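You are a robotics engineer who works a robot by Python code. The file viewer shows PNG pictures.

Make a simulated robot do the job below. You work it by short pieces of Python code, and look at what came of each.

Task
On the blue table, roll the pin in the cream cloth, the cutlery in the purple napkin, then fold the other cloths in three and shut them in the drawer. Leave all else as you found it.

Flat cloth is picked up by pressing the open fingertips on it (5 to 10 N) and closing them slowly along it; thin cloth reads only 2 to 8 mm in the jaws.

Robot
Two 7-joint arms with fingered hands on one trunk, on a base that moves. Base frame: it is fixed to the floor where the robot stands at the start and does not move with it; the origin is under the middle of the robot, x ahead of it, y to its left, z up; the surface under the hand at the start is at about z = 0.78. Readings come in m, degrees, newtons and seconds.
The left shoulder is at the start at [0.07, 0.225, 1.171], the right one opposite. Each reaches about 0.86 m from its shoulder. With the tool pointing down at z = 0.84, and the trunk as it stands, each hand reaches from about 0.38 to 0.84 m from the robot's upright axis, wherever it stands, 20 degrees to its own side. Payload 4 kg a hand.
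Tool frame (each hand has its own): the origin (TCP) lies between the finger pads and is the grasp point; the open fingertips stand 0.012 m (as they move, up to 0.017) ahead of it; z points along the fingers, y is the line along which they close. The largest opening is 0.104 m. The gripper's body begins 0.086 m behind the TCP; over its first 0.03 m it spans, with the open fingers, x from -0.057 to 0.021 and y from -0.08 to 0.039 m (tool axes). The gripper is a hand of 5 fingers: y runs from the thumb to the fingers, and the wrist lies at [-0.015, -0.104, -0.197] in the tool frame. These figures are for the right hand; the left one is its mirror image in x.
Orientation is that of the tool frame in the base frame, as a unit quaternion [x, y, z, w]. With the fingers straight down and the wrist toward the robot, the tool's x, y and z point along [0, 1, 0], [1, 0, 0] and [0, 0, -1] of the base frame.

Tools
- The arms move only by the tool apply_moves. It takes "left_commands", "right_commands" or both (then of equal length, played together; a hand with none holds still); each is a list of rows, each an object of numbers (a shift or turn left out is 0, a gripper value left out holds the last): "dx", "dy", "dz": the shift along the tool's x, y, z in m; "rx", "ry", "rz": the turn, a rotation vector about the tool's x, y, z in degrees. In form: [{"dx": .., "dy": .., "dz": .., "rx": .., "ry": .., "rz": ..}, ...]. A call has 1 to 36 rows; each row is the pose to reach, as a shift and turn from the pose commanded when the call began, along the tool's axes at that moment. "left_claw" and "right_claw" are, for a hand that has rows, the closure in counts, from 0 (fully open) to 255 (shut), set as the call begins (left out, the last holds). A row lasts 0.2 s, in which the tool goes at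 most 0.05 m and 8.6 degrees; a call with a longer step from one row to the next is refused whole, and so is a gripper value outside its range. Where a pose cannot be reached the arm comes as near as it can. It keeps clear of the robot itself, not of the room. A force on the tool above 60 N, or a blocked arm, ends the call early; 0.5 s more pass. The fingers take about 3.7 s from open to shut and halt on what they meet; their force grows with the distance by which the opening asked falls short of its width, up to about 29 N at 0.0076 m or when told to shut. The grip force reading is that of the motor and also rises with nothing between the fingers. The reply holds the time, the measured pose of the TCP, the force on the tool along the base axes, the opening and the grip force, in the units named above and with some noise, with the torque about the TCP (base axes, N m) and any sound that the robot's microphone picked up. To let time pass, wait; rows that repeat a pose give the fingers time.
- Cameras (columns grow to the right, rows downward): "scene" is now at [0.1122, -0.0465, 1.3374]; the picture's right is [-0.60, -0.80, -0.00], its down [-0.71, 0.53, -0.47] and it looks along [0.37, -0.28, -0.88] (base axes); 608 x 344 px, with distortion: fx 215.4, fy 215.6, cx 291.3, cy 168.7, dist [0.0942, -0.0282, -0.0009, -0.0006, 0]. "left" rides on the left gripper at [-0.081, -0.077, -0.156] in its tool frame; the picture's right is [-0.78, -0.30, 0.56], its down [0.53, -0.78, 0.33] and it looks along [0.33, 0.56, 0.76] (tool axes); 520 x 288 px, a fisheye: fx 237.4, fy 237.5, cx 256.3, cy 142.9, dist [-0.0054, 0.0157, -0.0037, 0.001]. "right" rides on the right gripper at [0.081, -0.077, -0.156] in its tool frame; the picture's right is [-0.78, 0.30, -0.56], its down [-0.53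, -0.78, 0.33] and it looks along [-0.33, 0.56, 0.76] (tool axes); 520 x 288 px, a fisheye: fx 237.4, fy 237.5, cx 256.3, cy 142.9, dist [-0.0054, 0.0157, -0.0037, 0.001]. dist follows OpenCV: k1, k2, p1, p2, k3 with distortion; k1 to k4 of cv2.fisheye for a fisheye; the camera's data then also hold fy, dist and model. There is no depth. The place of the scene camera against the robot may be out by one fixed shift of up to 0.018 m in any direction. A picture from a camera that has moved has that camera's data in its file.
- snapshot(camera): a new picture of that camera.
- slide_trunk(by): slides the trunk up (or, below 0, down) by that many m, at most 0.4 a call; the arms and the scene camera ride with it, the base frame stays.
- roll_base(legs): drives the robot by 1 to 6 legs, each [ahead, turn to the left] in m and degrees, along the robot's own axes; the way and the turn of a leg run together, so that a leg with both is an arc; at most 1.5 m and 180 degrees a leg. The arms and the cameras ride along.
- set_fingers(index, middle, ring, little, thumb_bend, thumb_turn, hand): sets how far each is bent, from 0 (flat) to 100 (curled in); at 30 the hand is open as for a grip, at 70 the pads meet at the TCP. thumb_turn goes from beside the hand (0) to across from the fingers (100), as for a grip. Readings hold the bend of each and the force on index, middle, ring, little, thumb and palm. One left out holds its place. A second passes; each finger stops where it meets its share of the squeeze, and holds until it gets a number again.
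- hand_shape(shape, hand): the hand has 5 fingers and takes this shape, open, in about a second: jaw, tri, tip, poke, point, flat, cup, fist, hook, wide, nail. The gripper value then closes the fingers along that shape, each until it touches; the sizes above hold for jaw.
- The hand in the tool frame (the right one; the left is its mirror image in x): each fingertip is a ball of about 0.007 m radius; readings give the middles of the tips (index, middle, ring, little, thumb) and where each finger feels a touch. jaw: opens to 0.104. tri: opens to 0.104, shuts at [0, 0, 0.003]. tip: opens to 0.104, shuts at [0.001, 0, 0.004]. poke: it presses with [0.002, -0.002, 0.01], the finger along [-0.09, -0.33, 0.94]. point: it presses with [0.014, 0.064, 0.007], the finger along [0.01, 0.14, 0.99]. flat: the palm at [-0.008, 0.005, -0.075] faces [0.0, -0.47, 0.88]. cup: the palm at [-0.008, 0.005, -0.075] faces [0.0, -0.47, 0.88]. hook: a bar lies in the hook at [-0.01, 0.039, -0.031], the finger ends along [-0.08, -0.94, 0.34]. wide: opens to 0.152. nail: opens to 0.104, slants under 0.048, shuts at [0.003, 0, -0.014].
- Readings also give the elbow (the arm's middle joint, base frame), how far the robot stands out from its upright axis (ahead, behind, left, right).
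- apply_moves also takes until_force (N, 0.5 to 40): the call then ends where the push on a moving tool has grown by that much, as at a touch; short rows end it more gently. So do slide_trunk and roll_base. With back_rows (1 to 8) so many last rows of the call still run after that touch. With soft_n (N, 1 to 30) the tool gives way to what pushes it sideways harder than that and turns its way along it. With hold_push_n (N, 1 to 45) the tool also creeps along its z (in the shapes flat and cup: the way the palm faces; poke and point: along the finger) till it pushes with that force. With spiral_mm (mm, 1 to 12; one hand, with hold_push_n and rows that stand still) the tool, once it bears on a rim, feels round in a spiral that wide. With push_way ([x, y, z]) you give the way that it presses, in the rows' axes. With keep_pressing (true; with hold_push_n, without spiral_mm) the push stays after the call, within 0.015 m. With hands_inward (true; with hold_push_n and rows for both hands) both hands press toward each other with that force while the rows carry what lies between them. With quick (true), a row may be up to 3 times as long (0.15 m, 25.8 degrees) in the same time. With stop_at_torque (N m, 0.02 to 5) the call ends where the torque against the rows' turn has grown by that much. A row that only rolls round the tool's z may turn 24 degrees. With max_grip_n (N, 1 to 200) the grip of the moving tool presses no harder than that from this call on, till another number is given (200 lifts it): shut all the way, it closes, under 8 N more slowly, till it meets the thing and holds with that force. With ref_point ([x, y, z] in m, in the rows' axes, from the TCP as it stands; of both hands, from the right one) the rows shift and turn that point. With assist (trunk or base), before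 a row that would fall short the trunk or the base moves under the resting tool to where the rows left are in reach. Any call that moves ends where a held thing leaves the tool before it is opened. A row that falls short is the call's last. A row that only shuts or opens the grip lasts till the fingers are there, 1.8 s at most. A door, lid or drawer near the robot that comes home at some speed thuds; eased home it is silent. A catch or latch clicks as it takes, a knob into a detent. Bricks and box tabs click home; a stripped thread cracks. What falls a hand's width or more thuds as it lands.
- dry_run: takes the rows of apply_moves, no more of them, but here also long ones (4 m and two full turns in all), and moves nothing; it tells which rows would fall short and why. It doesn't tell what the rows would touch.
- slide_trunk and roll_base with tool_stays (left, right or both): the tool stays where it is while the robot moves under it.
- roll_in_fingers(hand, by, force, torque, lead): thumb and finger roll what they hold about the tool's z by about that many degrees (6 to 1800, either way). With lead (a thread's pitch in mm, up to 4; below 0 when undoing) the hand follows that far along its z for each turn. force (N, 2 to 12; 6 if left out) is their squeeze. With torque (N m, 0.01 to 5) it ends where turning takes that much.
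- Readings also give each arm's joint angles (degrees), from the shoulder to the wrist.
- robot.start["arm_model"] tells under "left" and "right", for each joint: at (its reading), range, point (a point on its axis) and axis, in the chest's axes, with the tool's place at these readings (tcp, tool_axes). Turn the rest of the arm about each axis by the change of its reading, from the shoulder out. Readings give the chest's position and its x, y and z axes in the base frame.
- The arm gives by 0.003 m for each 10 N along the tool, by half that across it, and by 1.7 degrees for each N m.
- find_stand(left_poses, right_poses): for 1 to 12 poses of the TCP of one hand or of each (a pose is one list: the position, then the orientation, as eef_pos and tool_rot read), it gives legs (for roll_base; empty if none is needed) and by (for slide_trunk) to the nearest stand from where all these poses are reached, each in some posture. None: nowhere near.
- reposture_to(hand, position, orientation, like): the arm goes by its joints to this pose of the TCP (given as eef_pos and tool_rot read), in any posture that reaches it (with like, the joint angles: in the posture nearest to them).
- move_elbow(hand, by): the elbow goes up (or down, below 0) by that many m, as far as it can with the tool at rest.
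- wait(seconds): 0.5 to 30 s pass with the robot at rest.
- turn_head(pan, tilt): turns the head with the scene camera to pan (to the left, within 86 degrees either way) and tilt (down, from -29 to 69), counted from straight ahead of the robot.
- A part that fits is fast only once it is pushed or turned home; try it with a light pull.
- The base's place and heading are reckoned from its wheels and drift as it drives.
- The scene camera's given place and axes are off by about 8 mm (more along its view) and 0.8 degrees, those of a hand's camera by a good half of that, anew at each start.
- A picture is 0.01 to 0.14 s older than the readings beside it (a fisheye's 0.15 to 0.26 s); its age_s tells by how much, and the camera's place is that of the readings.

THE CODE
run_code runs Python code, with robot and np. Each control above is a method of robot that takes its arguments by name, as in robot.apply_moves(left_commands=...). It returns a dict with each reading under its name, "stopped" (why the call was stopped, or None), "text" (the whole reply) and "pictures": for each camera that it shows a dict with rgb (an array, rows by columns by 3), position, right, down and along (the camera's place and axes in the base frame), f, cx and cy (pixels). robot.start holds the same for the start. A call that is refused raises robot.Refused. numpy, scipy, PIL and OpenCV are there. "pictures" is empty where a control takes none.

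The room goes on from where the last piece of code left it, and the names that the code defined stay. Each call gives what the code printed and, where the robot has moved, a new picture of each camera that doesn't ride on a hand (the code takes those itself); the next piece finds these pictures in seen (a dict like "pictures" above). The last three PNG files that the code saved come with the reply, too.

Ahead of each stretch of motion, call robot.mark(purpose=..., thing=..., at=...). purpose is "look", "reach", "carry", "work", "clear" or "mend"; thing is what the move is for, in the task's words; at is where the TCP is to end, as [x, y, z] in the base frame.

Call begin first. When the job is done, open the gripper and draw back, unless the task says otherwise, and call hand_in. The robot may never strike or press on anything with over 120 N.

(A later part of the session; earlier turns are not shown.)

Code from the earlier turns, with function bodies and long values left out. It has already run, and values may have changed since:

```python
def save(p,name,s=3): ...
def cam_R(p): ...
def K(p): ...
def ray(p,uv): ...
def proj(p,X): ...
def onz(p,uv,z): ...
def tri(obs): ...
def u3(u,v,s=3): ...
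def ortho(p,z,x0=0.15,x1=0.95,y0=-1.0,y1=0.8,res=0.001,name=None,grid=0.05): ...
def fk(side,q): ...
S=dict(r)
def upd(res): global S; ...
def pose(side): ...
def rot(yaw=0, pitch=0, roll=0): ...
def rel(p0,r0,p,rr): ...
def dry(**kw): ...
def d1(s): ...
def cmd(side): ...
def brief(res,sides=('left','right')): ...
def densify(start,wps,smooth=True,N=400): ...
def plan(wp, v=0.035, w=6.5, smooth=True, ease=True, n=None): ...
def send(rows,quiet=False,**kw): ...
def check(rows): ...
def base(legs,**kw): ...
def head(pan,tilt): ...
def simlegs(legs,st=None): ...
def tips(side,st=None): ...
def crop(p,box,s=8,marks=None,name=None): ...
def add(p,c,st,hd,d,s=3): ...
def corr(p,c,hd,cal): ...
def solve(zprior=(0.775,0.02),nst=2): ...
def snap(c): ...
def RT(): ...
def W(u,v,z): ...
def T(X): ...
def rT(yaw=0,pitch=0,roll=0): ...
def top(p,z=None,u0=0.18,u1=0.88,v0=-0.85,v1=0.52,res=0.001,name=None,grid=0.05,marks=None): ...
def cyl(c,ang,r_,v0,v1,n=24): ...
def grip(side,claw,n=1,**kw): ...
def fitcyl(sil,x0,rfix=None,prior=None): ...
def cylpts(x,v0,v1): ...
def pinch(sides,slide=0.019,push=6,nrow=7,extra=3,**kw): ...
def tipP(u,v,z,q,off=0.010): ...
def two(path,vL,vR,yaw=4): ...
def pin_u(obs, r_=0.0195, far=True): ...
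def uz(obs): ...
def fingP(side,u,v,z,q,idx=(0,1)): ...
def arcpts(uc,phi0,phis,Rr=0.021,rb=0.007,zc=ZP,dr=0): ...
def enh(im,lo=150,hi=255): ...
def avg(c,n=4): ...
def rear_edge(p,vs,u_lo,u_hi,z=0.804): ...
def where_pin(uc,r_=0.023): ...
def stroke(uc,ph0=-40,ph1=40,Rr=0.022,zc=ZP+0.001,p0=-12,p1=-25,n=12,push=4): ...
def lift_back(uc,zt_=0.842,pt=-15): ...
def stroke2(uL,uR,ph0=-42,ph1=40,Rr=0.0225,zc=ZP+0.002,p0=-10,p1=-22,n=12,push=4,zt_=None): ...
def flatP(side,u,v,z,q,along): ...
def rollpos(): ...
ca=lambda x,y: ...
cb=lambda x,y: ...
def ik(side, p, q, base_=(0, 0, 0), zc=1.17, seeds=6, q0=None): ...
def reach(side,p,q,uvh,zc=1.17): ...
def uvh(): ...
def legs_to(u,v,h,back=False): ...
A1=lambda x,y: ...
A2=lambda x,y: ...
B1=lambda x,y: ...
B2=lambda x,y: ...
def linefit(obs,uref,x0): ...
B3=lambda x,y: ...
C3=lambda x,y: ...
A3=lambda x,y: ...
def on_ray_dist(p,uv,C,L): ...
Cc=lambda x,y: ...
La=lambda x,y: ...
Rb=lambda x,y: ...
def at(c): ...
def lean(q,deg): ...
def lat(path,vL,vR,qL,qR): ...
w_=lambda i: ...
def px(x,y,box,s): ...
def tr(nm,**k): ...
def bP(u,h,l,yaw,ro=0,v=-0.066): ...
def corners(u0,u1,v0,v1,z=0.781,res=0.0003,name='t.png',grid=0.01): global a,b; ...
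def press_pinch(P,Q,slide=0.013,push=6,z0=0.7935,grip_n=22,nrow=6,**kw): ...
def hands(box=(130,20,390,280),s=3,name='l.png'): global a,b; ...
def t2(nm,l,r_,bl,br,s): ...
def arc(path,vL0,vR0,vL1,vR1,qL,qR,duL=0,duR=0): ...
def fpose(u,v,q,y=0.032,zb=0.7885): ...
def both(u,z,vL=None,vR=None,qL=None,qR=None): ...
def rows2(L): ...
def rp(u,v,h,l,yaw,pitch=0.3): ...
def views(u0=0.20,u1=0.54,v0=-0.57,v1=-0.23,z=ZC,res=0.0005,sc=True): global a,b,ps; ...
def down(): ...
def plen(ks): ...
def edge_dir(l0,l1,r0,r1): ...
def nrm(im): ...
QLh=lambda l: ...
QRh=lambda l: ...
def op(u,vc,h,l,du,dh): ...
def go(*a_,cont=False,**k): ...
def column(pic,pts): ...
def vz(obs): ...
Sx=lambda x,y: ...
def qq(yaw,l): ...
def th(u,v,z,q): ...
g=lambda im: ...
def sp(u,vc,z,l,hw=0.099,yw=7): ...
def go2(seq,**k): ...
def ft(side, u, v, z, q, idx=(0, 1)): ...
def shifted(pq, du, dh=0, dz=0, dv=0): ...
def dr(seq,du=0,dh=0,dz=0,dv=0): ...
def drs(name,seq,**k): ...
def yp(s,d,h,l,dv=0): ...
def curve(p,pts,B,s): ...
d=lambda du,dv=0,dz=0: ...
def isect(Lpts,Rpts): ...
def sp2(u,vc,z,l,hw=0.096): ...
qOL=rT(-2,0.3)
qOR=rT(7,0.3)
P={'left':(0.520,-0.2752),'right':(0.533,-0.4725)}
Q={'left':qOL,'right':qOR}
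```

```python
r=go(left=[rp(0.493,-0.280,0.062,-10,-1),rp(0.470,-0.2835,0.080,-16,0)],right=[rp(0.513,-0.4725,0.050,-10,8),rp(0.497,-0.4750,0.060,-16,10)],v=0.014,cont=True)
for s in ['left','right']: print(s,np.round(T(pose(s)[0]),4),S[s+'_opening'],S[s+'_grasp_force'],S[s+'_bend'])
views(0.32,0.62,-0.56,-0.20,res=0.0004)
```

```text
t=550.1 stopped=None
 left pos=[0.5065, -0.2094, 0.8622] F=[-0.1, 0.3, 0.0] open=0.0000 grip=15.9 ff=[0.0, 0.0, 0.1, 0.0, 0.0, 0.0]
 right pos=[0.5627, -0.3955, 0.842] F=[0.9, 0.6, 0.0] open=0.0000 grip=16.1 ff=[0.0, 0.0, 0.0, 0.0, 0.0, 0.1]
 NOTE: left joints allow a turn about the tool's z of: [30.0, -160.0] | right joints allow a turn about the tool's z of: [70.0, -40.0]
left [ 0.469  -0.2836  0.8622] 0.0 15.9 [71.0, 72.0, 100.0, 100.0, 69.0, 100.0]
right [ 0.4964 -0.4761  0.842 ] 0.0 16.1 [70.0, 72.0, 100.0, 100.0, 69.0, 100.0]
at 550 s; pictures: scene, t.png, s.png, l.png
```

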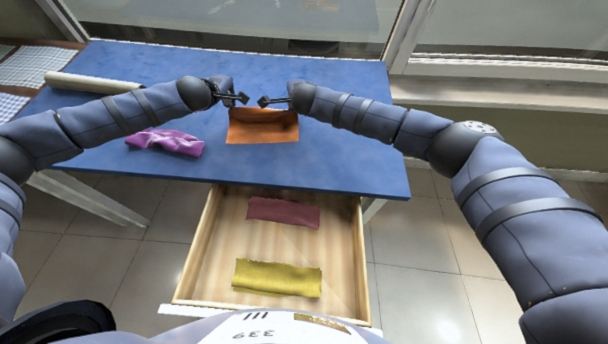

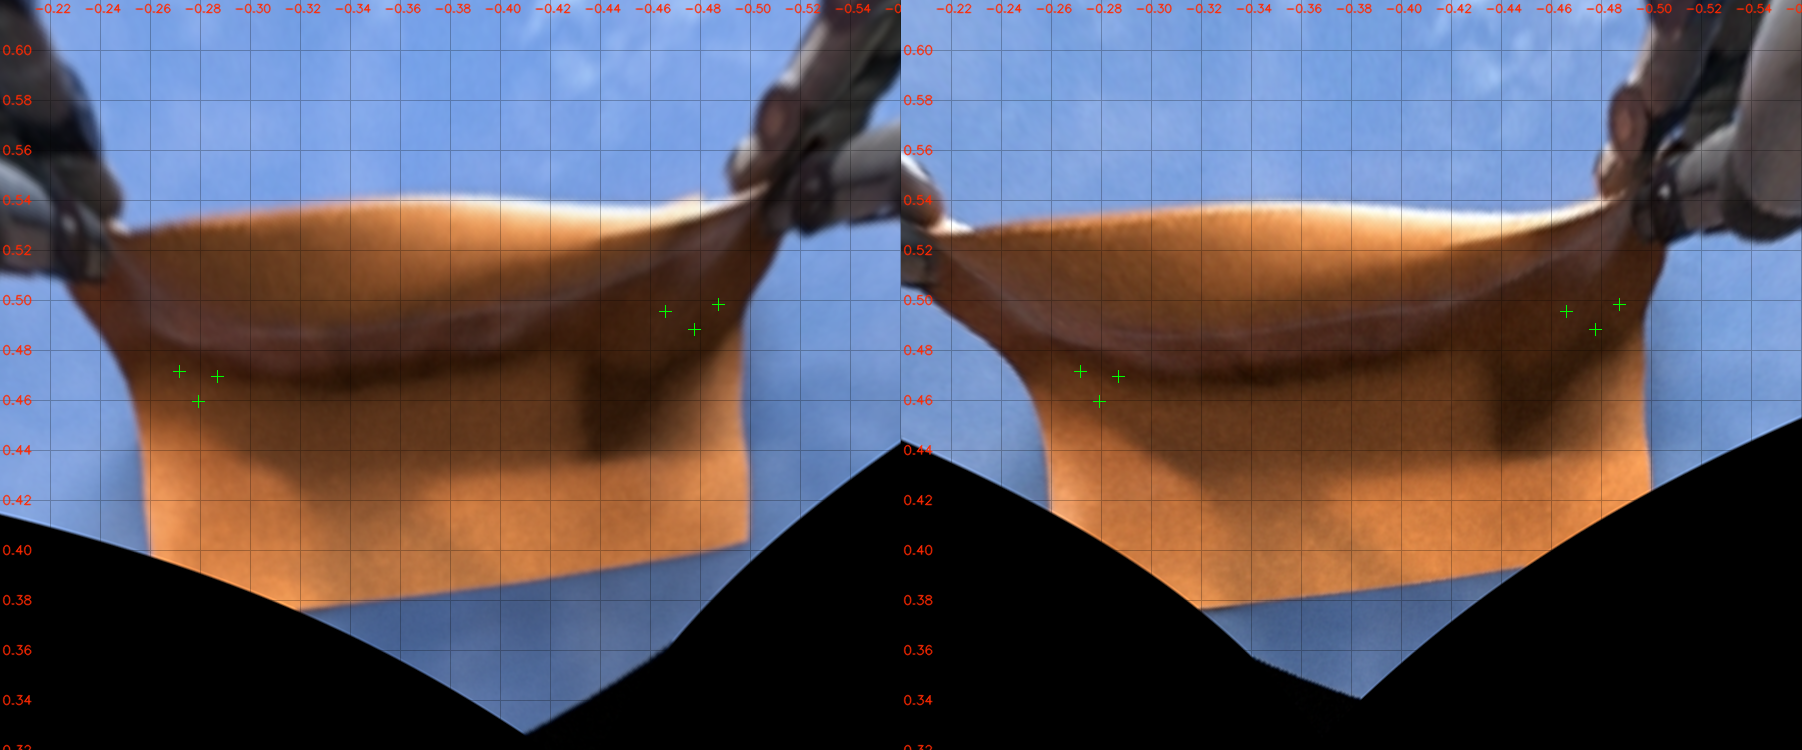

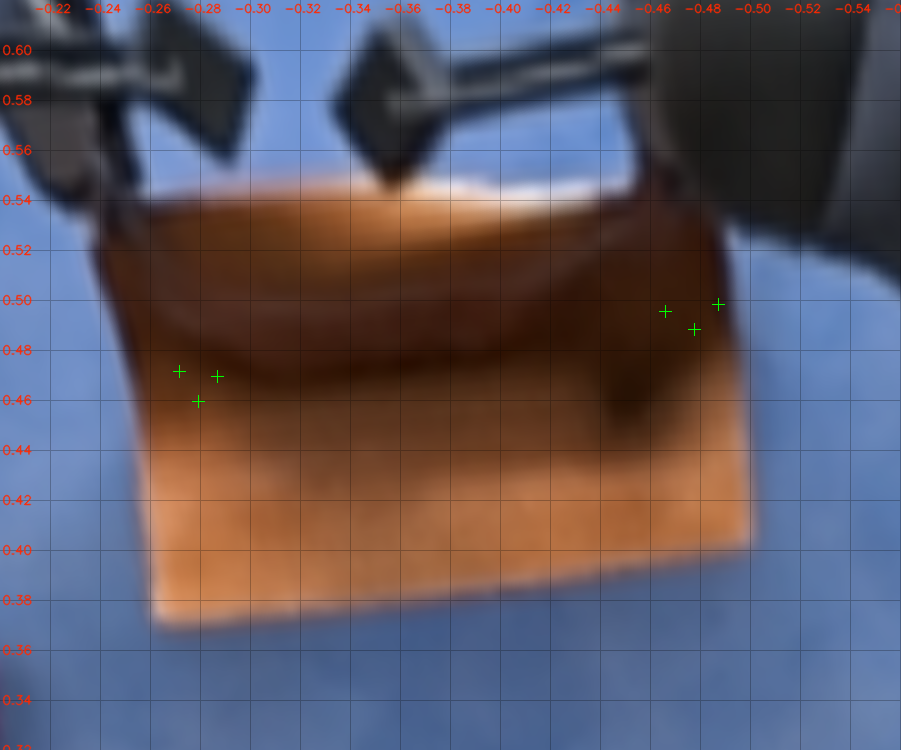

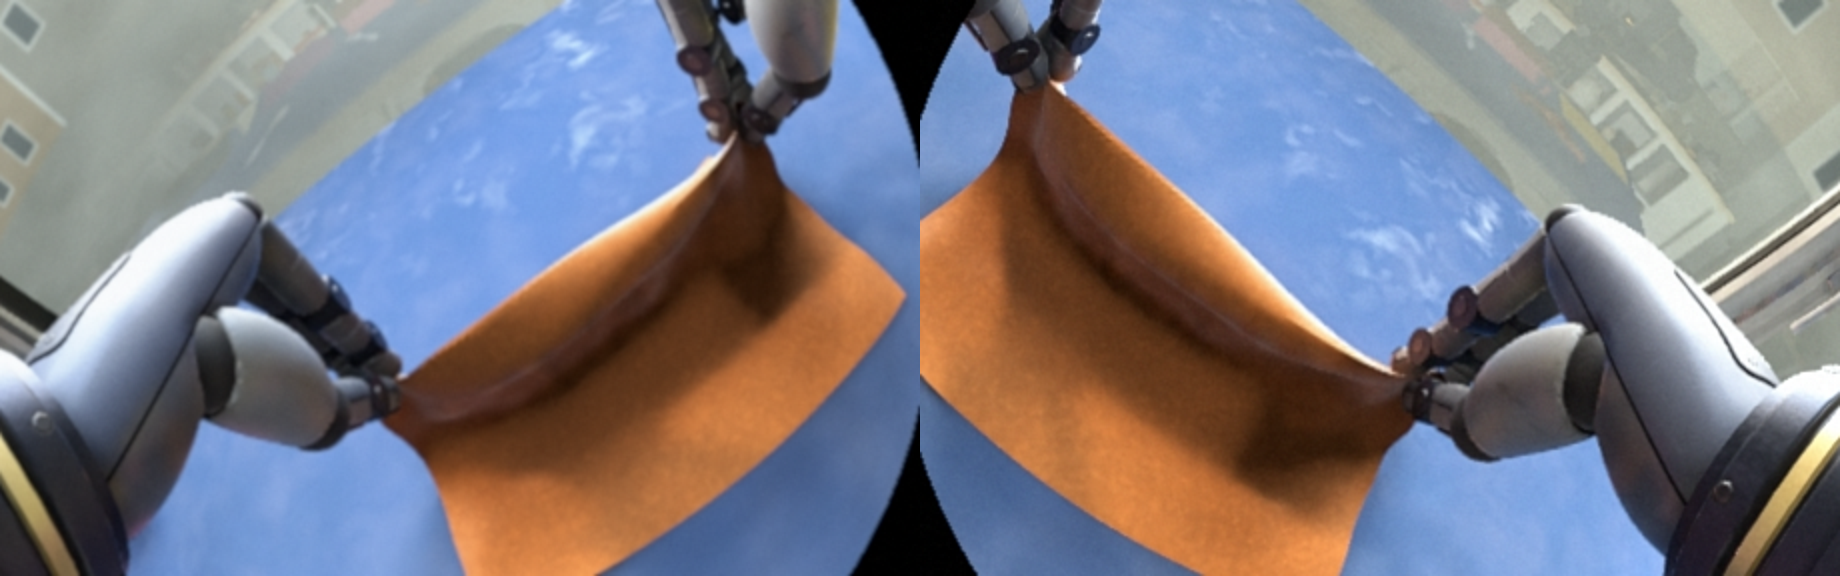

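```python
r=go(left=[rp(0.438,-0.2835,0.076,-25,1),rp(0.407,-0.2835,0.052,-32,2),rp(0.393,-0.283,0.020,-36,2)],
     right=[rp(0.470,-0.4760,0.058,-25,12),rp(0.445,-0.4765,0.042,-32,14),rp(0.432,-0.4765,0.020,-36,15)],v=0.014,cont=True)
for s in ['left','right']: print(s,np.round(T(pose(s)[0]),4),S[s+'_opening'],S[s+'_grasp_force'],np.round(T(tips(s))[4],4))
views(0.30,0.56,-0.56,-0.20,res=0.0004)
```

```text
t=555.8 stopped=None
 left pos=[0.4284, -0.2205, 0.8015] F=[-0.1, -0.6, 3.5] open=0.0000 grip=15.8 ff=[0.1, 0.0, 0.0, 0.0, 0.0, 0.0]
 right pos=[0.4978, -0.4072, 0.8014] F=[-0.1, 0.8, -0.4] open=0.0000 grip=16.0 ff=[0.0, 0.0, 0.0, 0.0, 0.0, 0.0]
 NOTE: left joints allow a turn about the tool's z of: [320.0, -180.0] | right joints allow a turn about the tool's z of: [100.0, -210.0]
left [ 0.3901 -0.2828  0.8015] 0.0 15.8 [ 0.3828 -0.2804  0.7926]
right [ 0.4305 -0.4778  0.8014] 0.0 16.0 [ 0.4249 -0.4793  0.7929]
at 556 s; pictures: scene, t.png, s.png, l.png
```

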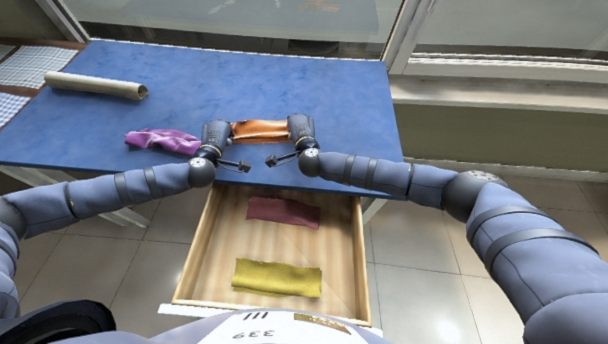

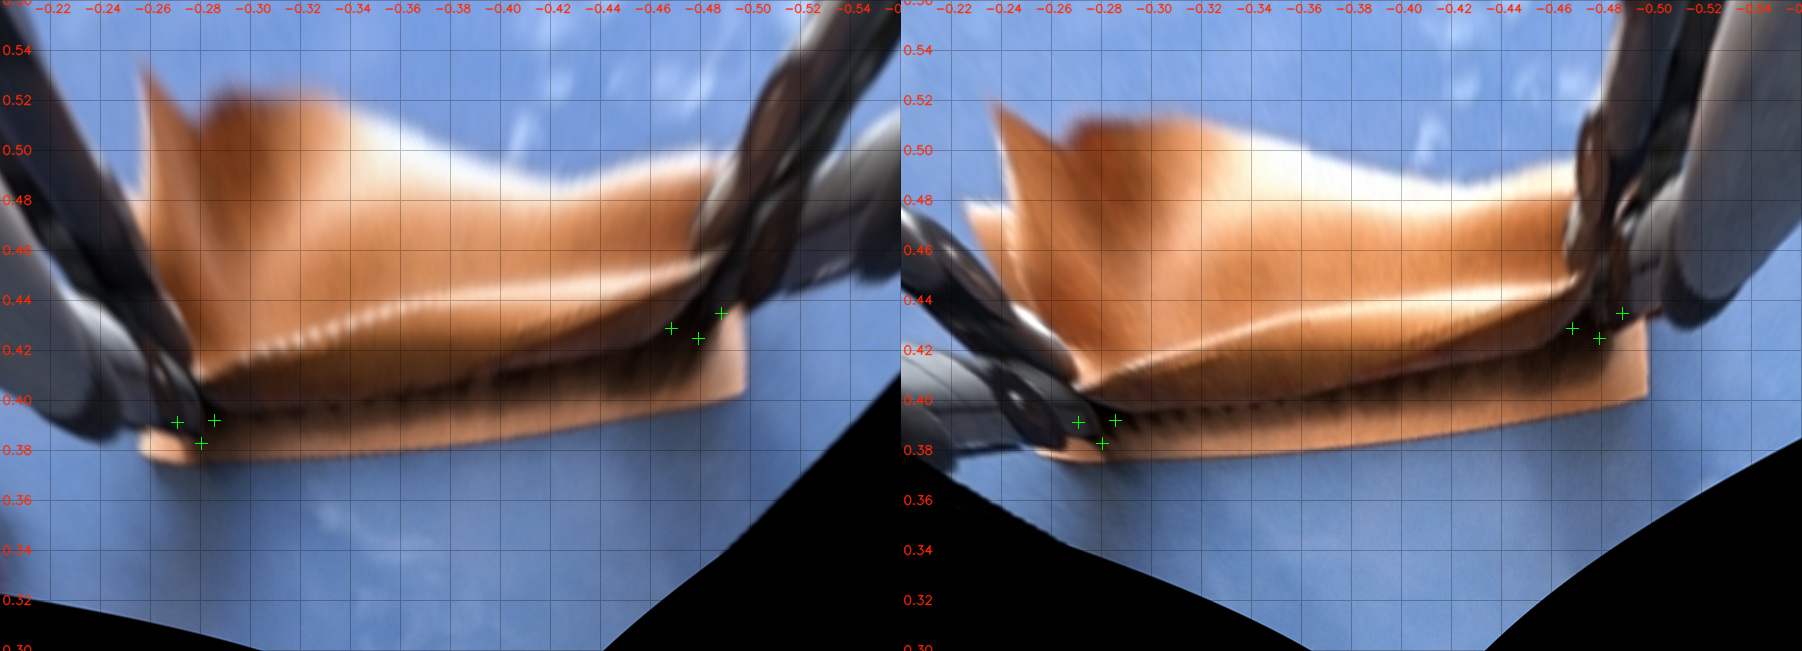

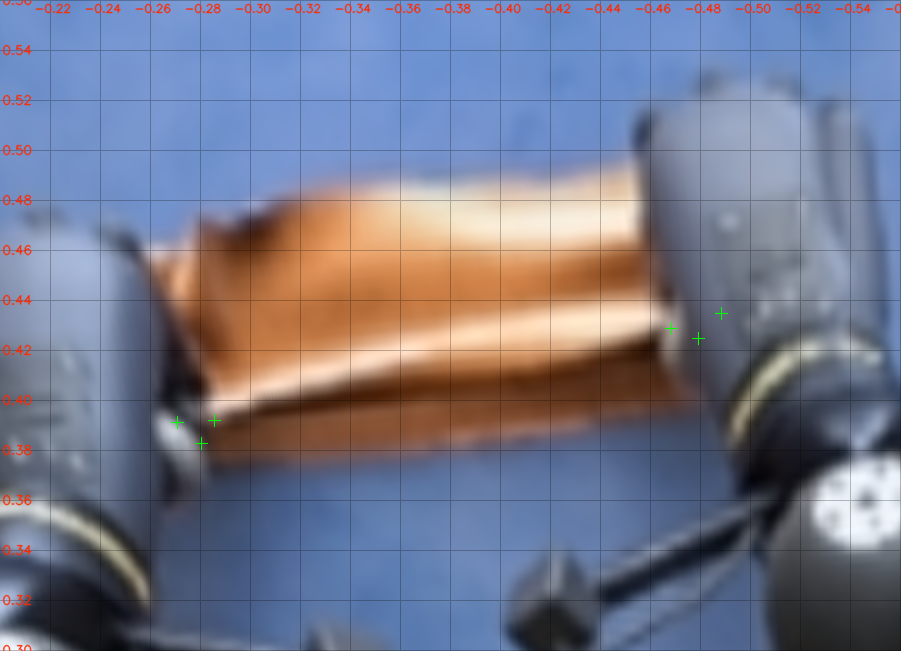

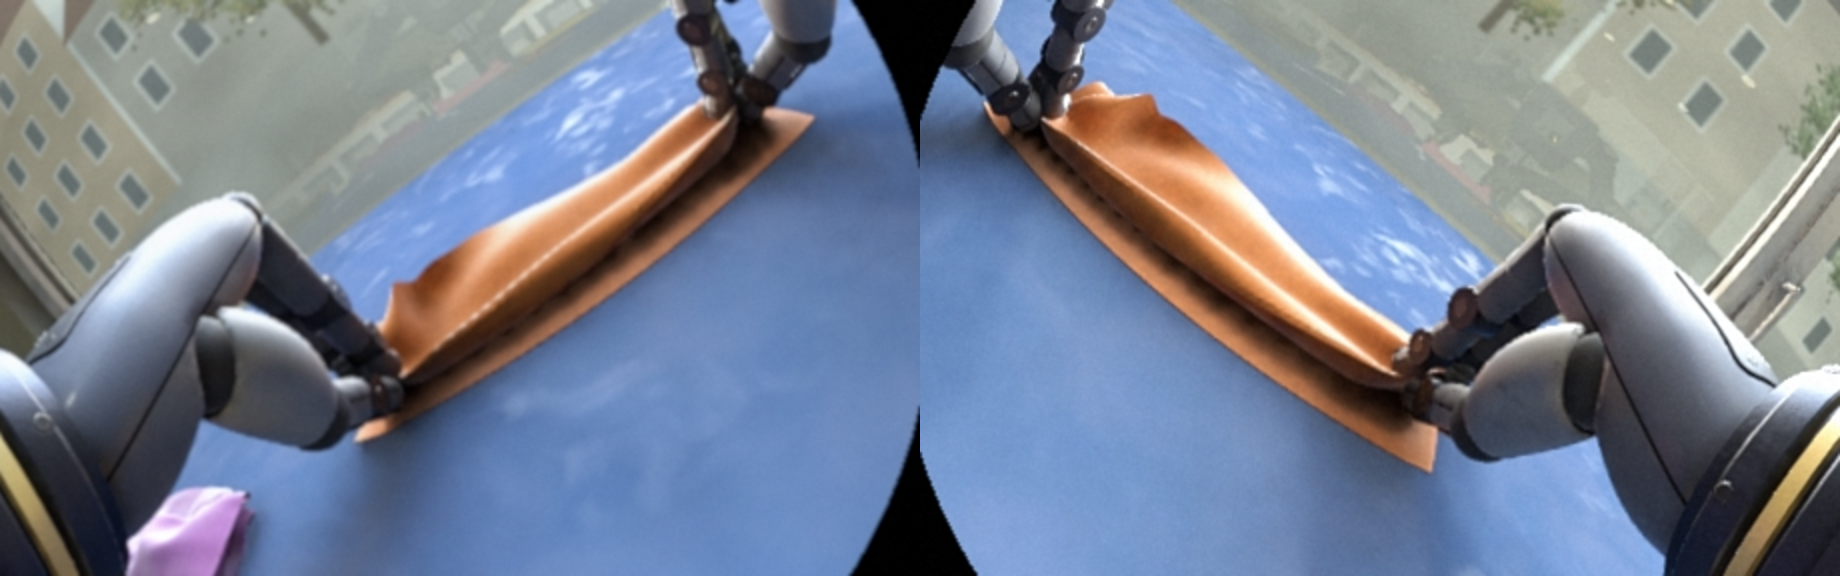

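```python
l0=rp(0.408,-0.283,0.0165,-36,2); r0=rp(0.431,-0.4775,0.0165,-36,14)
l1=rp(0.2435,-0.333,0.0165,-36,-5); r1=rp(0.241,-0.5285,0.0165,-36,7)
print(check(plan({'left':[l0,l1],'right':[r0,r1]},v=0.012))[:200])
robot.mark(purpose='carry',thing='orange cloth',at=list(map(float,r1[0])))
r=go(left=[rp(0.403,-0.283,0.022,-36,2),l0],right=[rp(0.4315,-0.477,0.020,-36,14.5),r0],n=3,cont=True,quiet=True)
r=send({'left':[l0]*3,'right':[r0]*3},hold_push_n=3.5,push_way=down())
for s in ['left','right']: print(s,np.round(T(pose(s)[0]),4),S[s+'_opening'],S[s+'_grasp_force'],np.round(T(tips(s))[4],4))
views(0.30,0.56,-0.56,-0.20,res=0.0004)
```

```text
every row is in reach
left fingertips at the last pose, as now bent (base frame): [[0.29, -0.295, 0.797], [0.289, -0.28, 0.797], [0.244, -0.27, 0.85], [0.24, -0.259, 0.852], [0.281, -0.29, 0.79]]
righ
t=558.1 stopped=None
 left pos=[0.4424, -0.2184, 0.799] F=[-2.4, -1.9, 3.1] open=0.0000 grip=15.7 ff=[0.0, 0.0, 0.0, 0.0, 0.0, 0.0]
 right pos=[0.4964, -0.4087, 0.7969] F=[-0.8, 0.2, 4.8] open=0.0000 grip=15.6 ff=[0.0, 0.0, 0.1, 0.1, 0.9, 0.1]
 NOTE: left joints allow a turn about the tool's z of: [320.0, -180.0] | right joints allow a turn about the tool's z of: [90.0, -210.0]
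left [ 0.4043 -0.2828  0.799 ] 0.0 15.7 [ 0.3969 -0.2804  0.7901]
right [ 0.4289 -0.4791  0.7969] 0.0 15.6 [ 0.4233 -0.4804  0.7884]
at 558 s; pictures: scene, t.png, s.png, l.png
```

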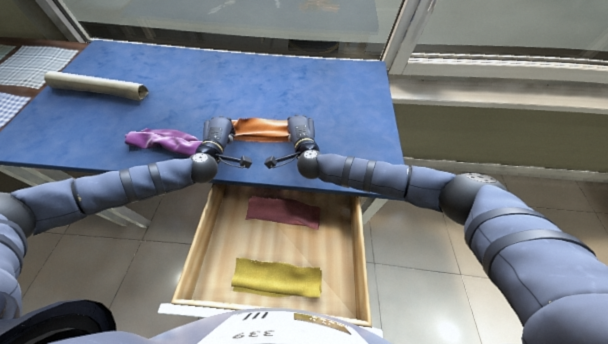

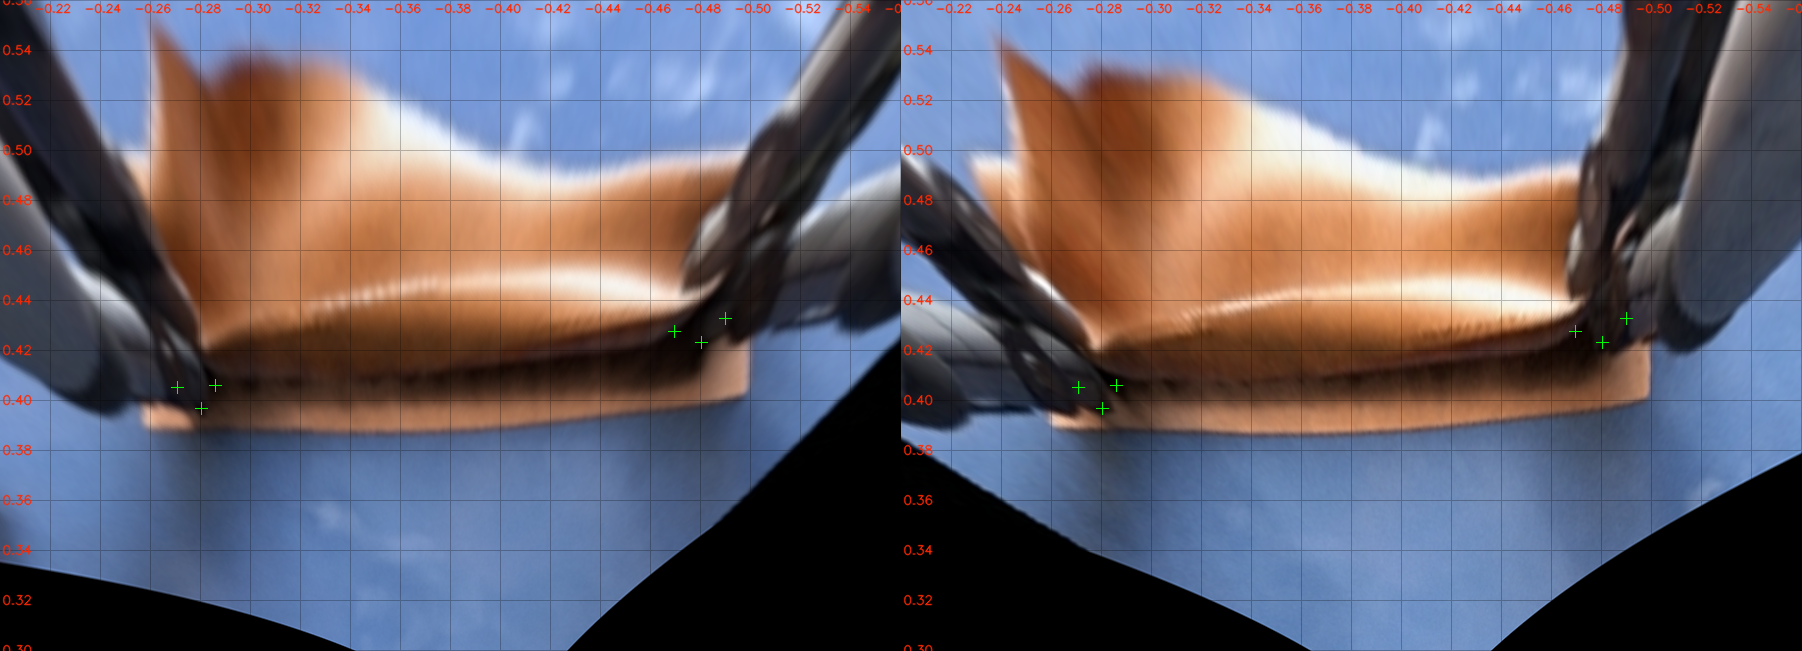

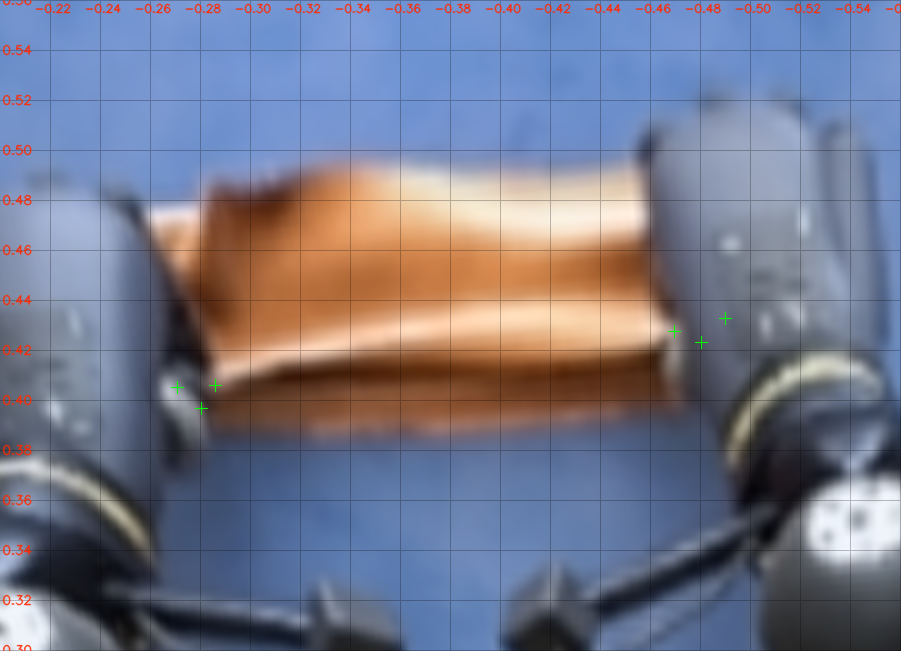

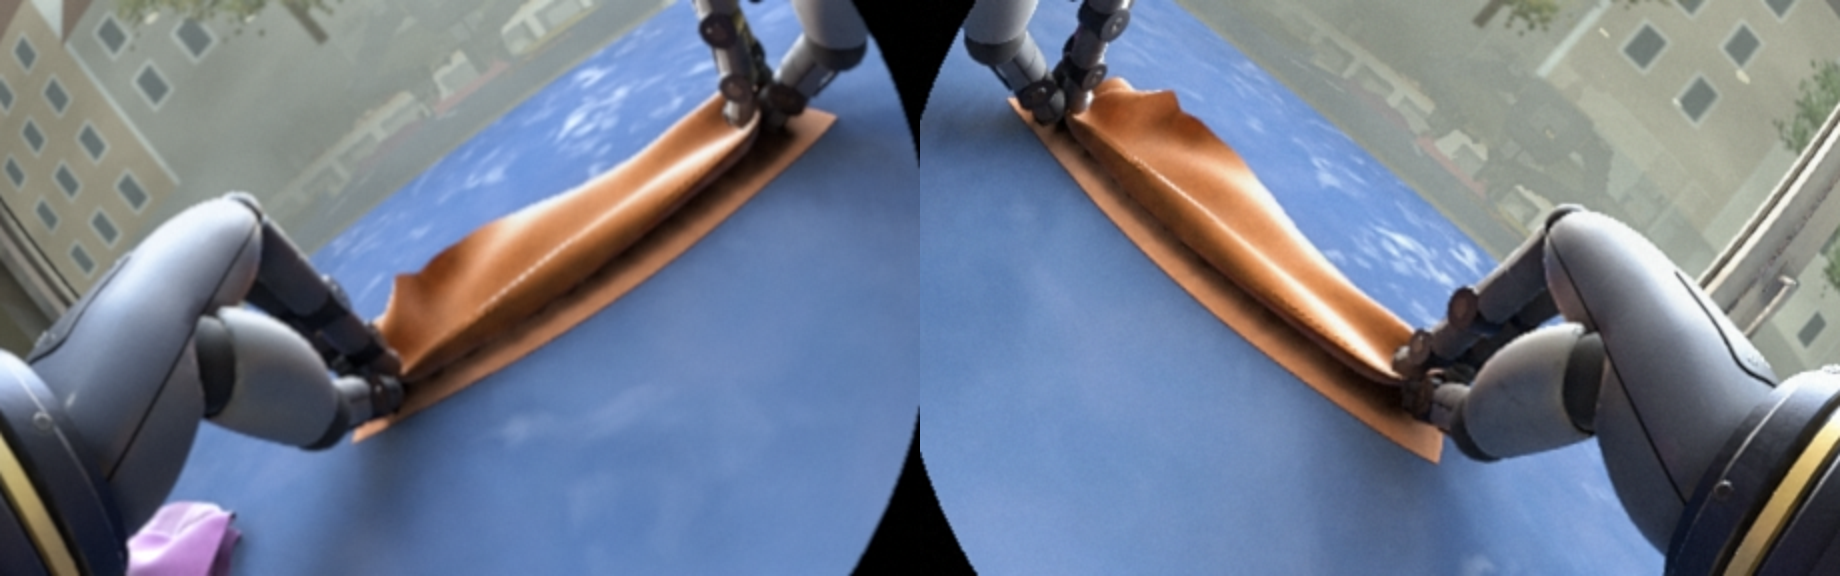

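```python
pL,_=cmd('left'); pR,_=cmd('right')
l1=(W(0.2445,-0.333,pL[2]),qq(-4,-36)); r1=(W(0.2575,-0.5300,pR[2]),qq(9,-36))
print(np.linalg.norm(l1[0]-r1[0]),np.linalg.norm(pL-pR))
r=go(left=[l1],right=[r1],v=0.014,cont=True,hold_push_n=3.5,push_way=down())
for s in ['left','right']: print(s,np.round(T(pose(s)[0]),4),S[s+'_opening'],S[s+'_grasp_force'],np.round(T(tips(s))[4],4))
views(0.16,0.40,-0.61,-0.25,res=0.0004)
```

```text
0.19744274124584546 0.19799255964558105
t=561.5 stopped=None
 left pos=[0.2917, -0.2923, 0.7987] F=[-1.2, 1.5, 3.6] open=0.0000 grip=16.2 ff=[0.0, 0.1, 0.0, 0.1, 1.2, 0.0]
 right pos=[0.3348, -0.4841, 0.7967] F=[1.8, 1.5, 3.7] open=0.0000 grip=16.5 ff=[0.0, 0.0, 0.0, 0.0, 0.5, 0.1]
 NOTE: left joints allow a turn about the tool's z of: [100.0, -130.0] | right joints allow a turn about the tool's z of: [100.0, -120.0]
left [ 0.2441 -0.3331  0.7987] 0.0 16.2 [ 0.2371 -0.33    0.7898]
right [ 0.2577 -0.5292  0.7967] 0.0 16.5 [ 0.2521 -0.5299  0.7882]
at 562 s; pictures: scene, t.png, s.png, l.png
```

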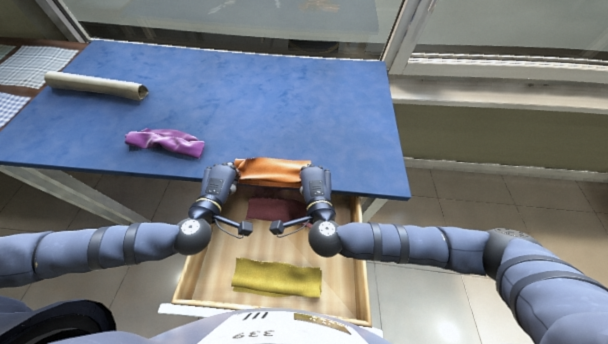

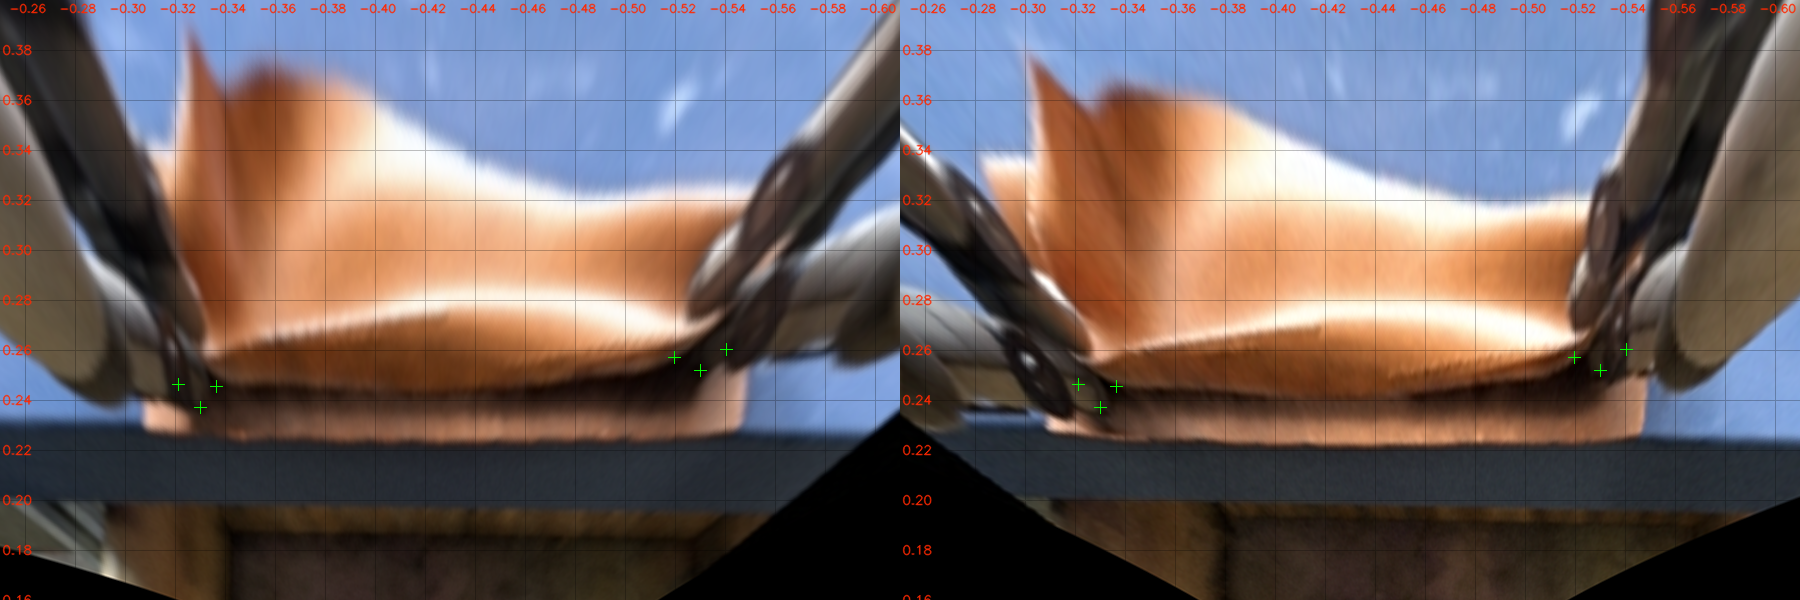

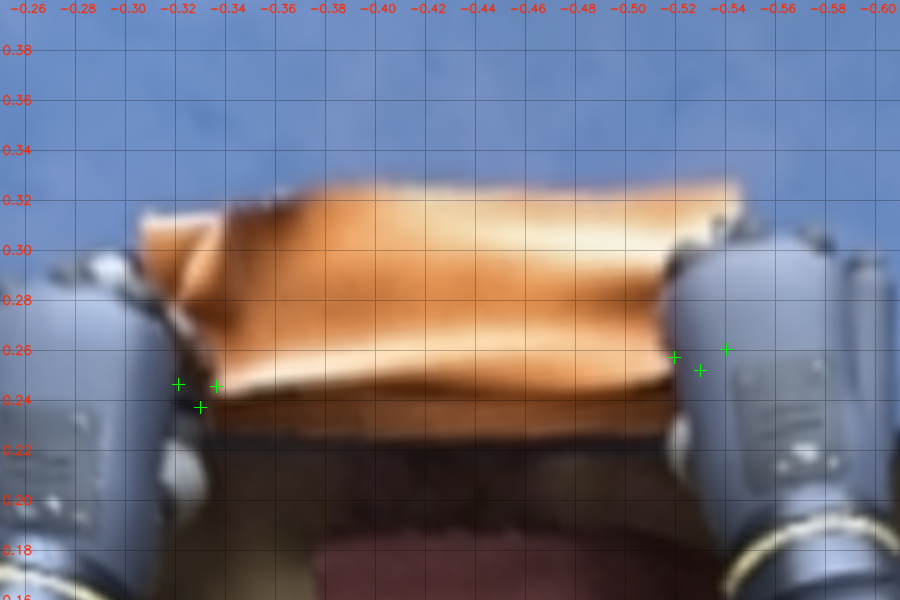

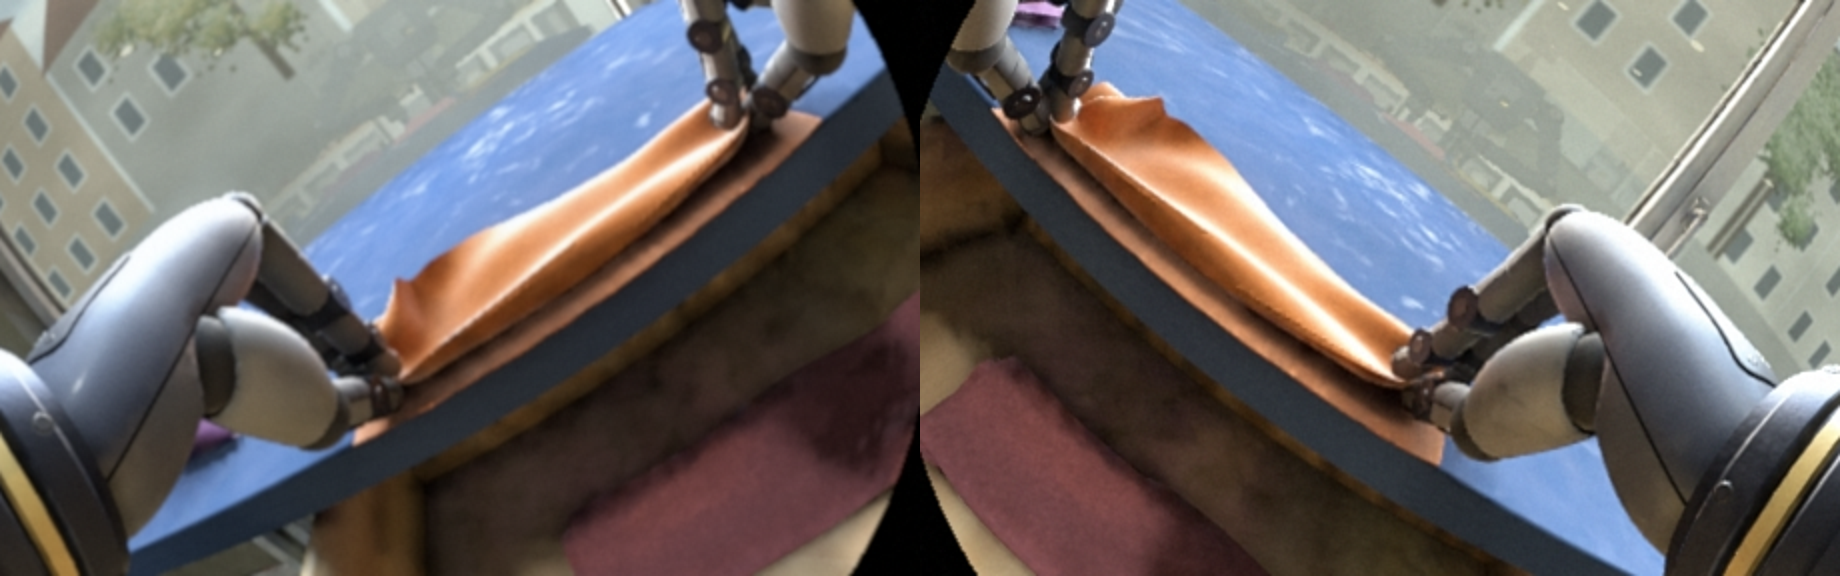

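```python
pL,qL_=cmd('left'); pR,qR_=cmd('right')
r=go(left=[(pL+d(-0.018,0,-0.0012),qL_)],right=[(pR+d(-0.018,0,-0.0006),qR_)],v=0.006,cont=True)
for s in ['left','right']: print(s,np.round(T(pose(s)[0]),4),S[s+'_opening'],S[s+'_grasp_force'],np.round(T(tips(s))[4],4))
views(0.16,0.40,-0.61,-0.25,res=0.0004)
```

```text
t=562.9 stopped=None
 left pos=[0.274, -0.2953, 0.7972] F=[0.8, -0.8, 1.8] open=0.0000 grip=16.5 ff=[0.0, 0.0, 0.0, 0.0, 0.1, 0.1]
 right pos=[0.3176, -0.4873, 0.7966] F=[1.7, 0.9, 3.5] open=0.0000 grip=16.3 ff=[0.1, 0.0, 0.0, 0.1, 0.7, 0.0]
 NOTE: left joints allow a turn about the tool's z of: [100.0, -130.0] | right joints allow a turn about the tool's z of: [90.0, -120.0]
left [ 0.2262 -0.3333  0.7972] 0.0 16.5 [ 0.2191 -0.3303  0.7883]
right [ 0.2402 -0.5297  0.7966] 0.0 16.3 [ 0.2346 -0.5305  0.7881]
at 563 s; pictures: scene, t.png, s.png, l.png
```

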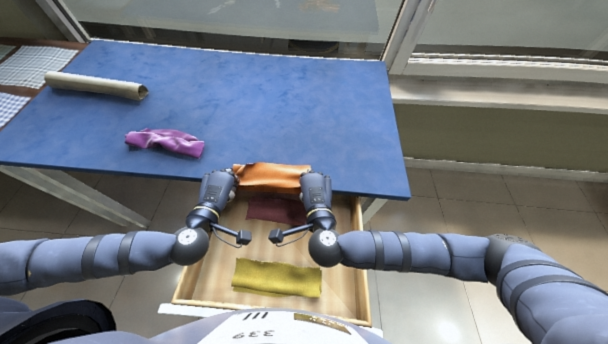

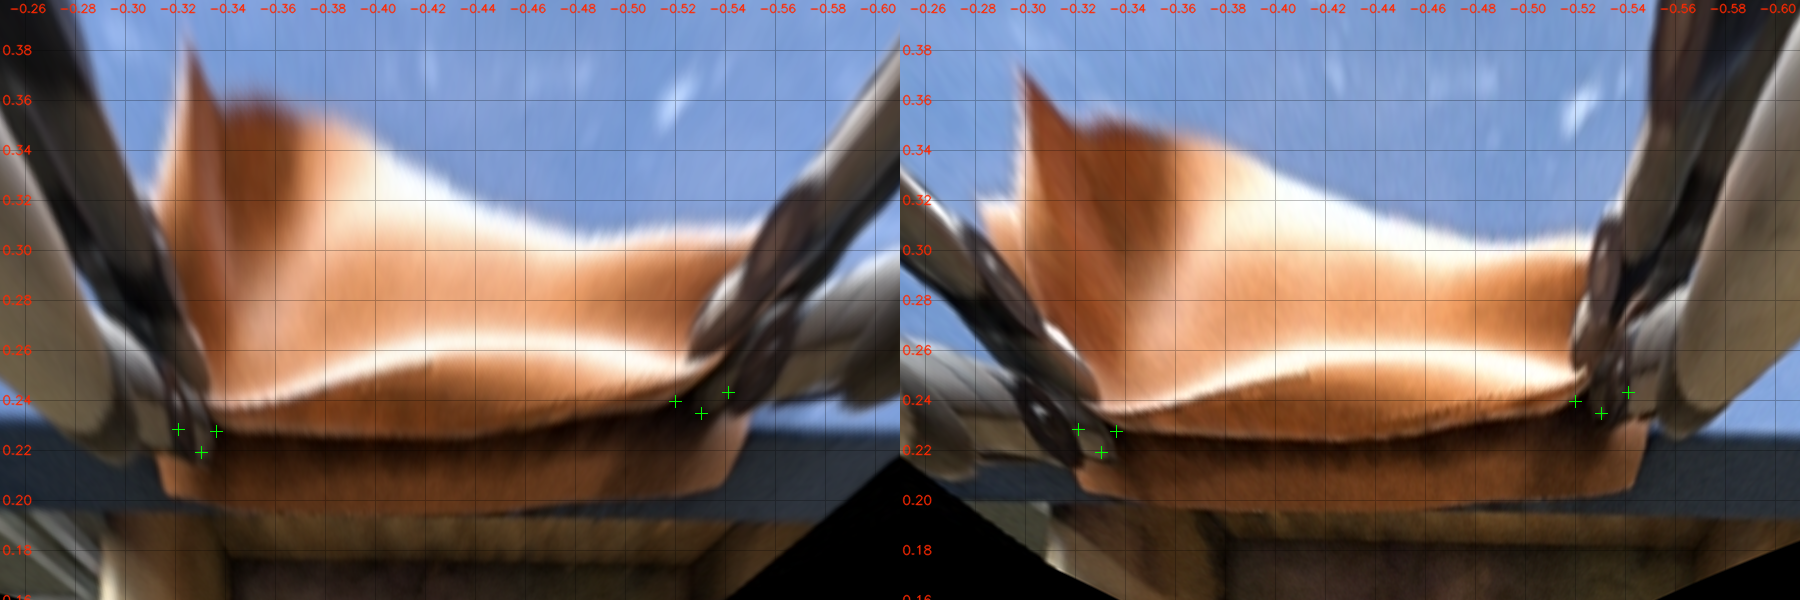

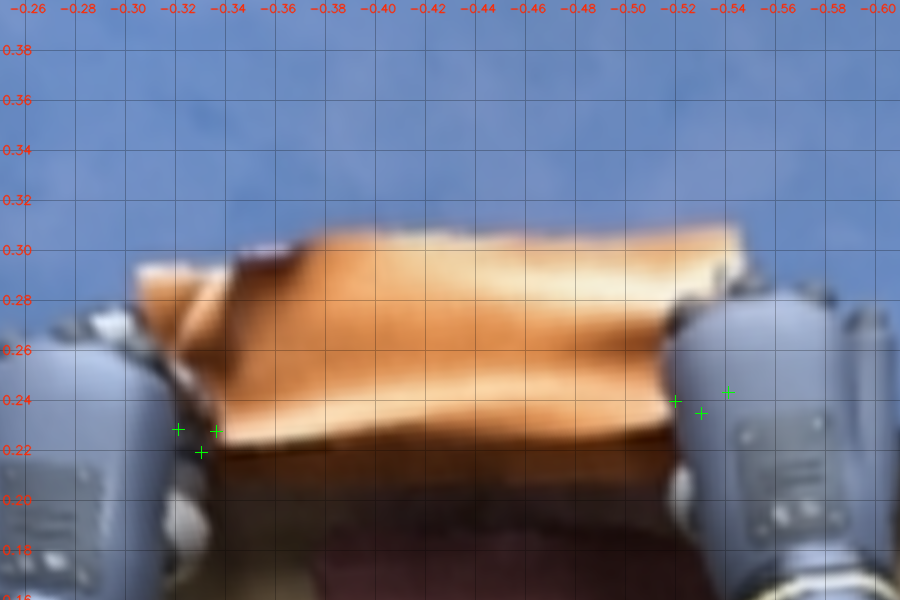

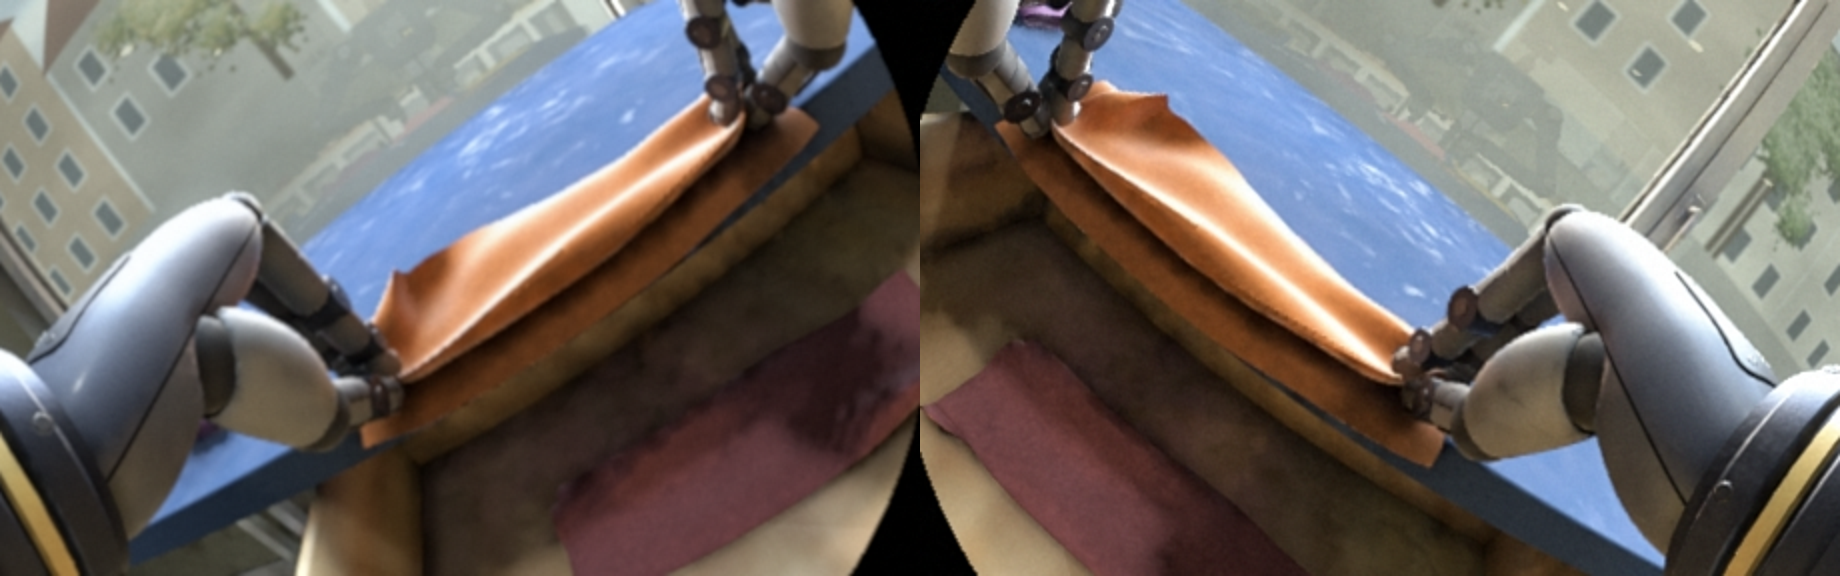

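```python
robot.mark(purpose='work',thing='orange cloth',at=list(map(float,W(0.218,-0.53,0.805))))
pL,qL_=cmd('left'); pR,qR_=cmd('right')
r=go(left=[(pL+d(-0.001,0,0.011),qq(-5,-39)),(pL+d(-0.014,0,0.010),qq(-7,-44))],right=[(pR+d(-0.003,0,0.013),qq(8,-39)),(pR+d(-0.023,-0.0005,0.012),qq(7,-44))],v=0.007,cont=True)
for s in ['left','right']: print(s,np.round(T(pose(s)[0]),4),S[s+'_opening'],S[s+'_grasp_force'],np.round(T(tips(s))[4],4))
views(0.16,0.40,-0.61,-0.25,res=0.0004)
```

```text
t=564.7 stopped=None
 left pos=[0.2601, -0.2976, 0.807] F=[0.4, 0.9, 2.4] open=0.0000 grip=16.3 ff=[0.1, 0.0, 0.0, 0.0, 0.0, 0.1]
 right pos=[0.2938, -0.4914, 0.8058] F=[0.6, 1.7, -2.1] open=0.0000 grip=16.1 ff=[0.1, 0.1, 0.0, 0.1, 0.0, 0.0]
 NOTE: left joints allow a turn about the tool's z of: [110.0, -150.0] | right joints allow a turn about the tool's z of: [100.0, -190.0]
left [ 0.2121 -0.3335  0.807 ] 0.0 16.3 [ 0.2064 -0.3303  0.7972]
right [ 0.2161 -0.5302  0.8058] 0.0 16.1 [ 0.2116 -0.5307  0.7967]
at 565 s; pictures: scene, t.png, s.png, l.png
```

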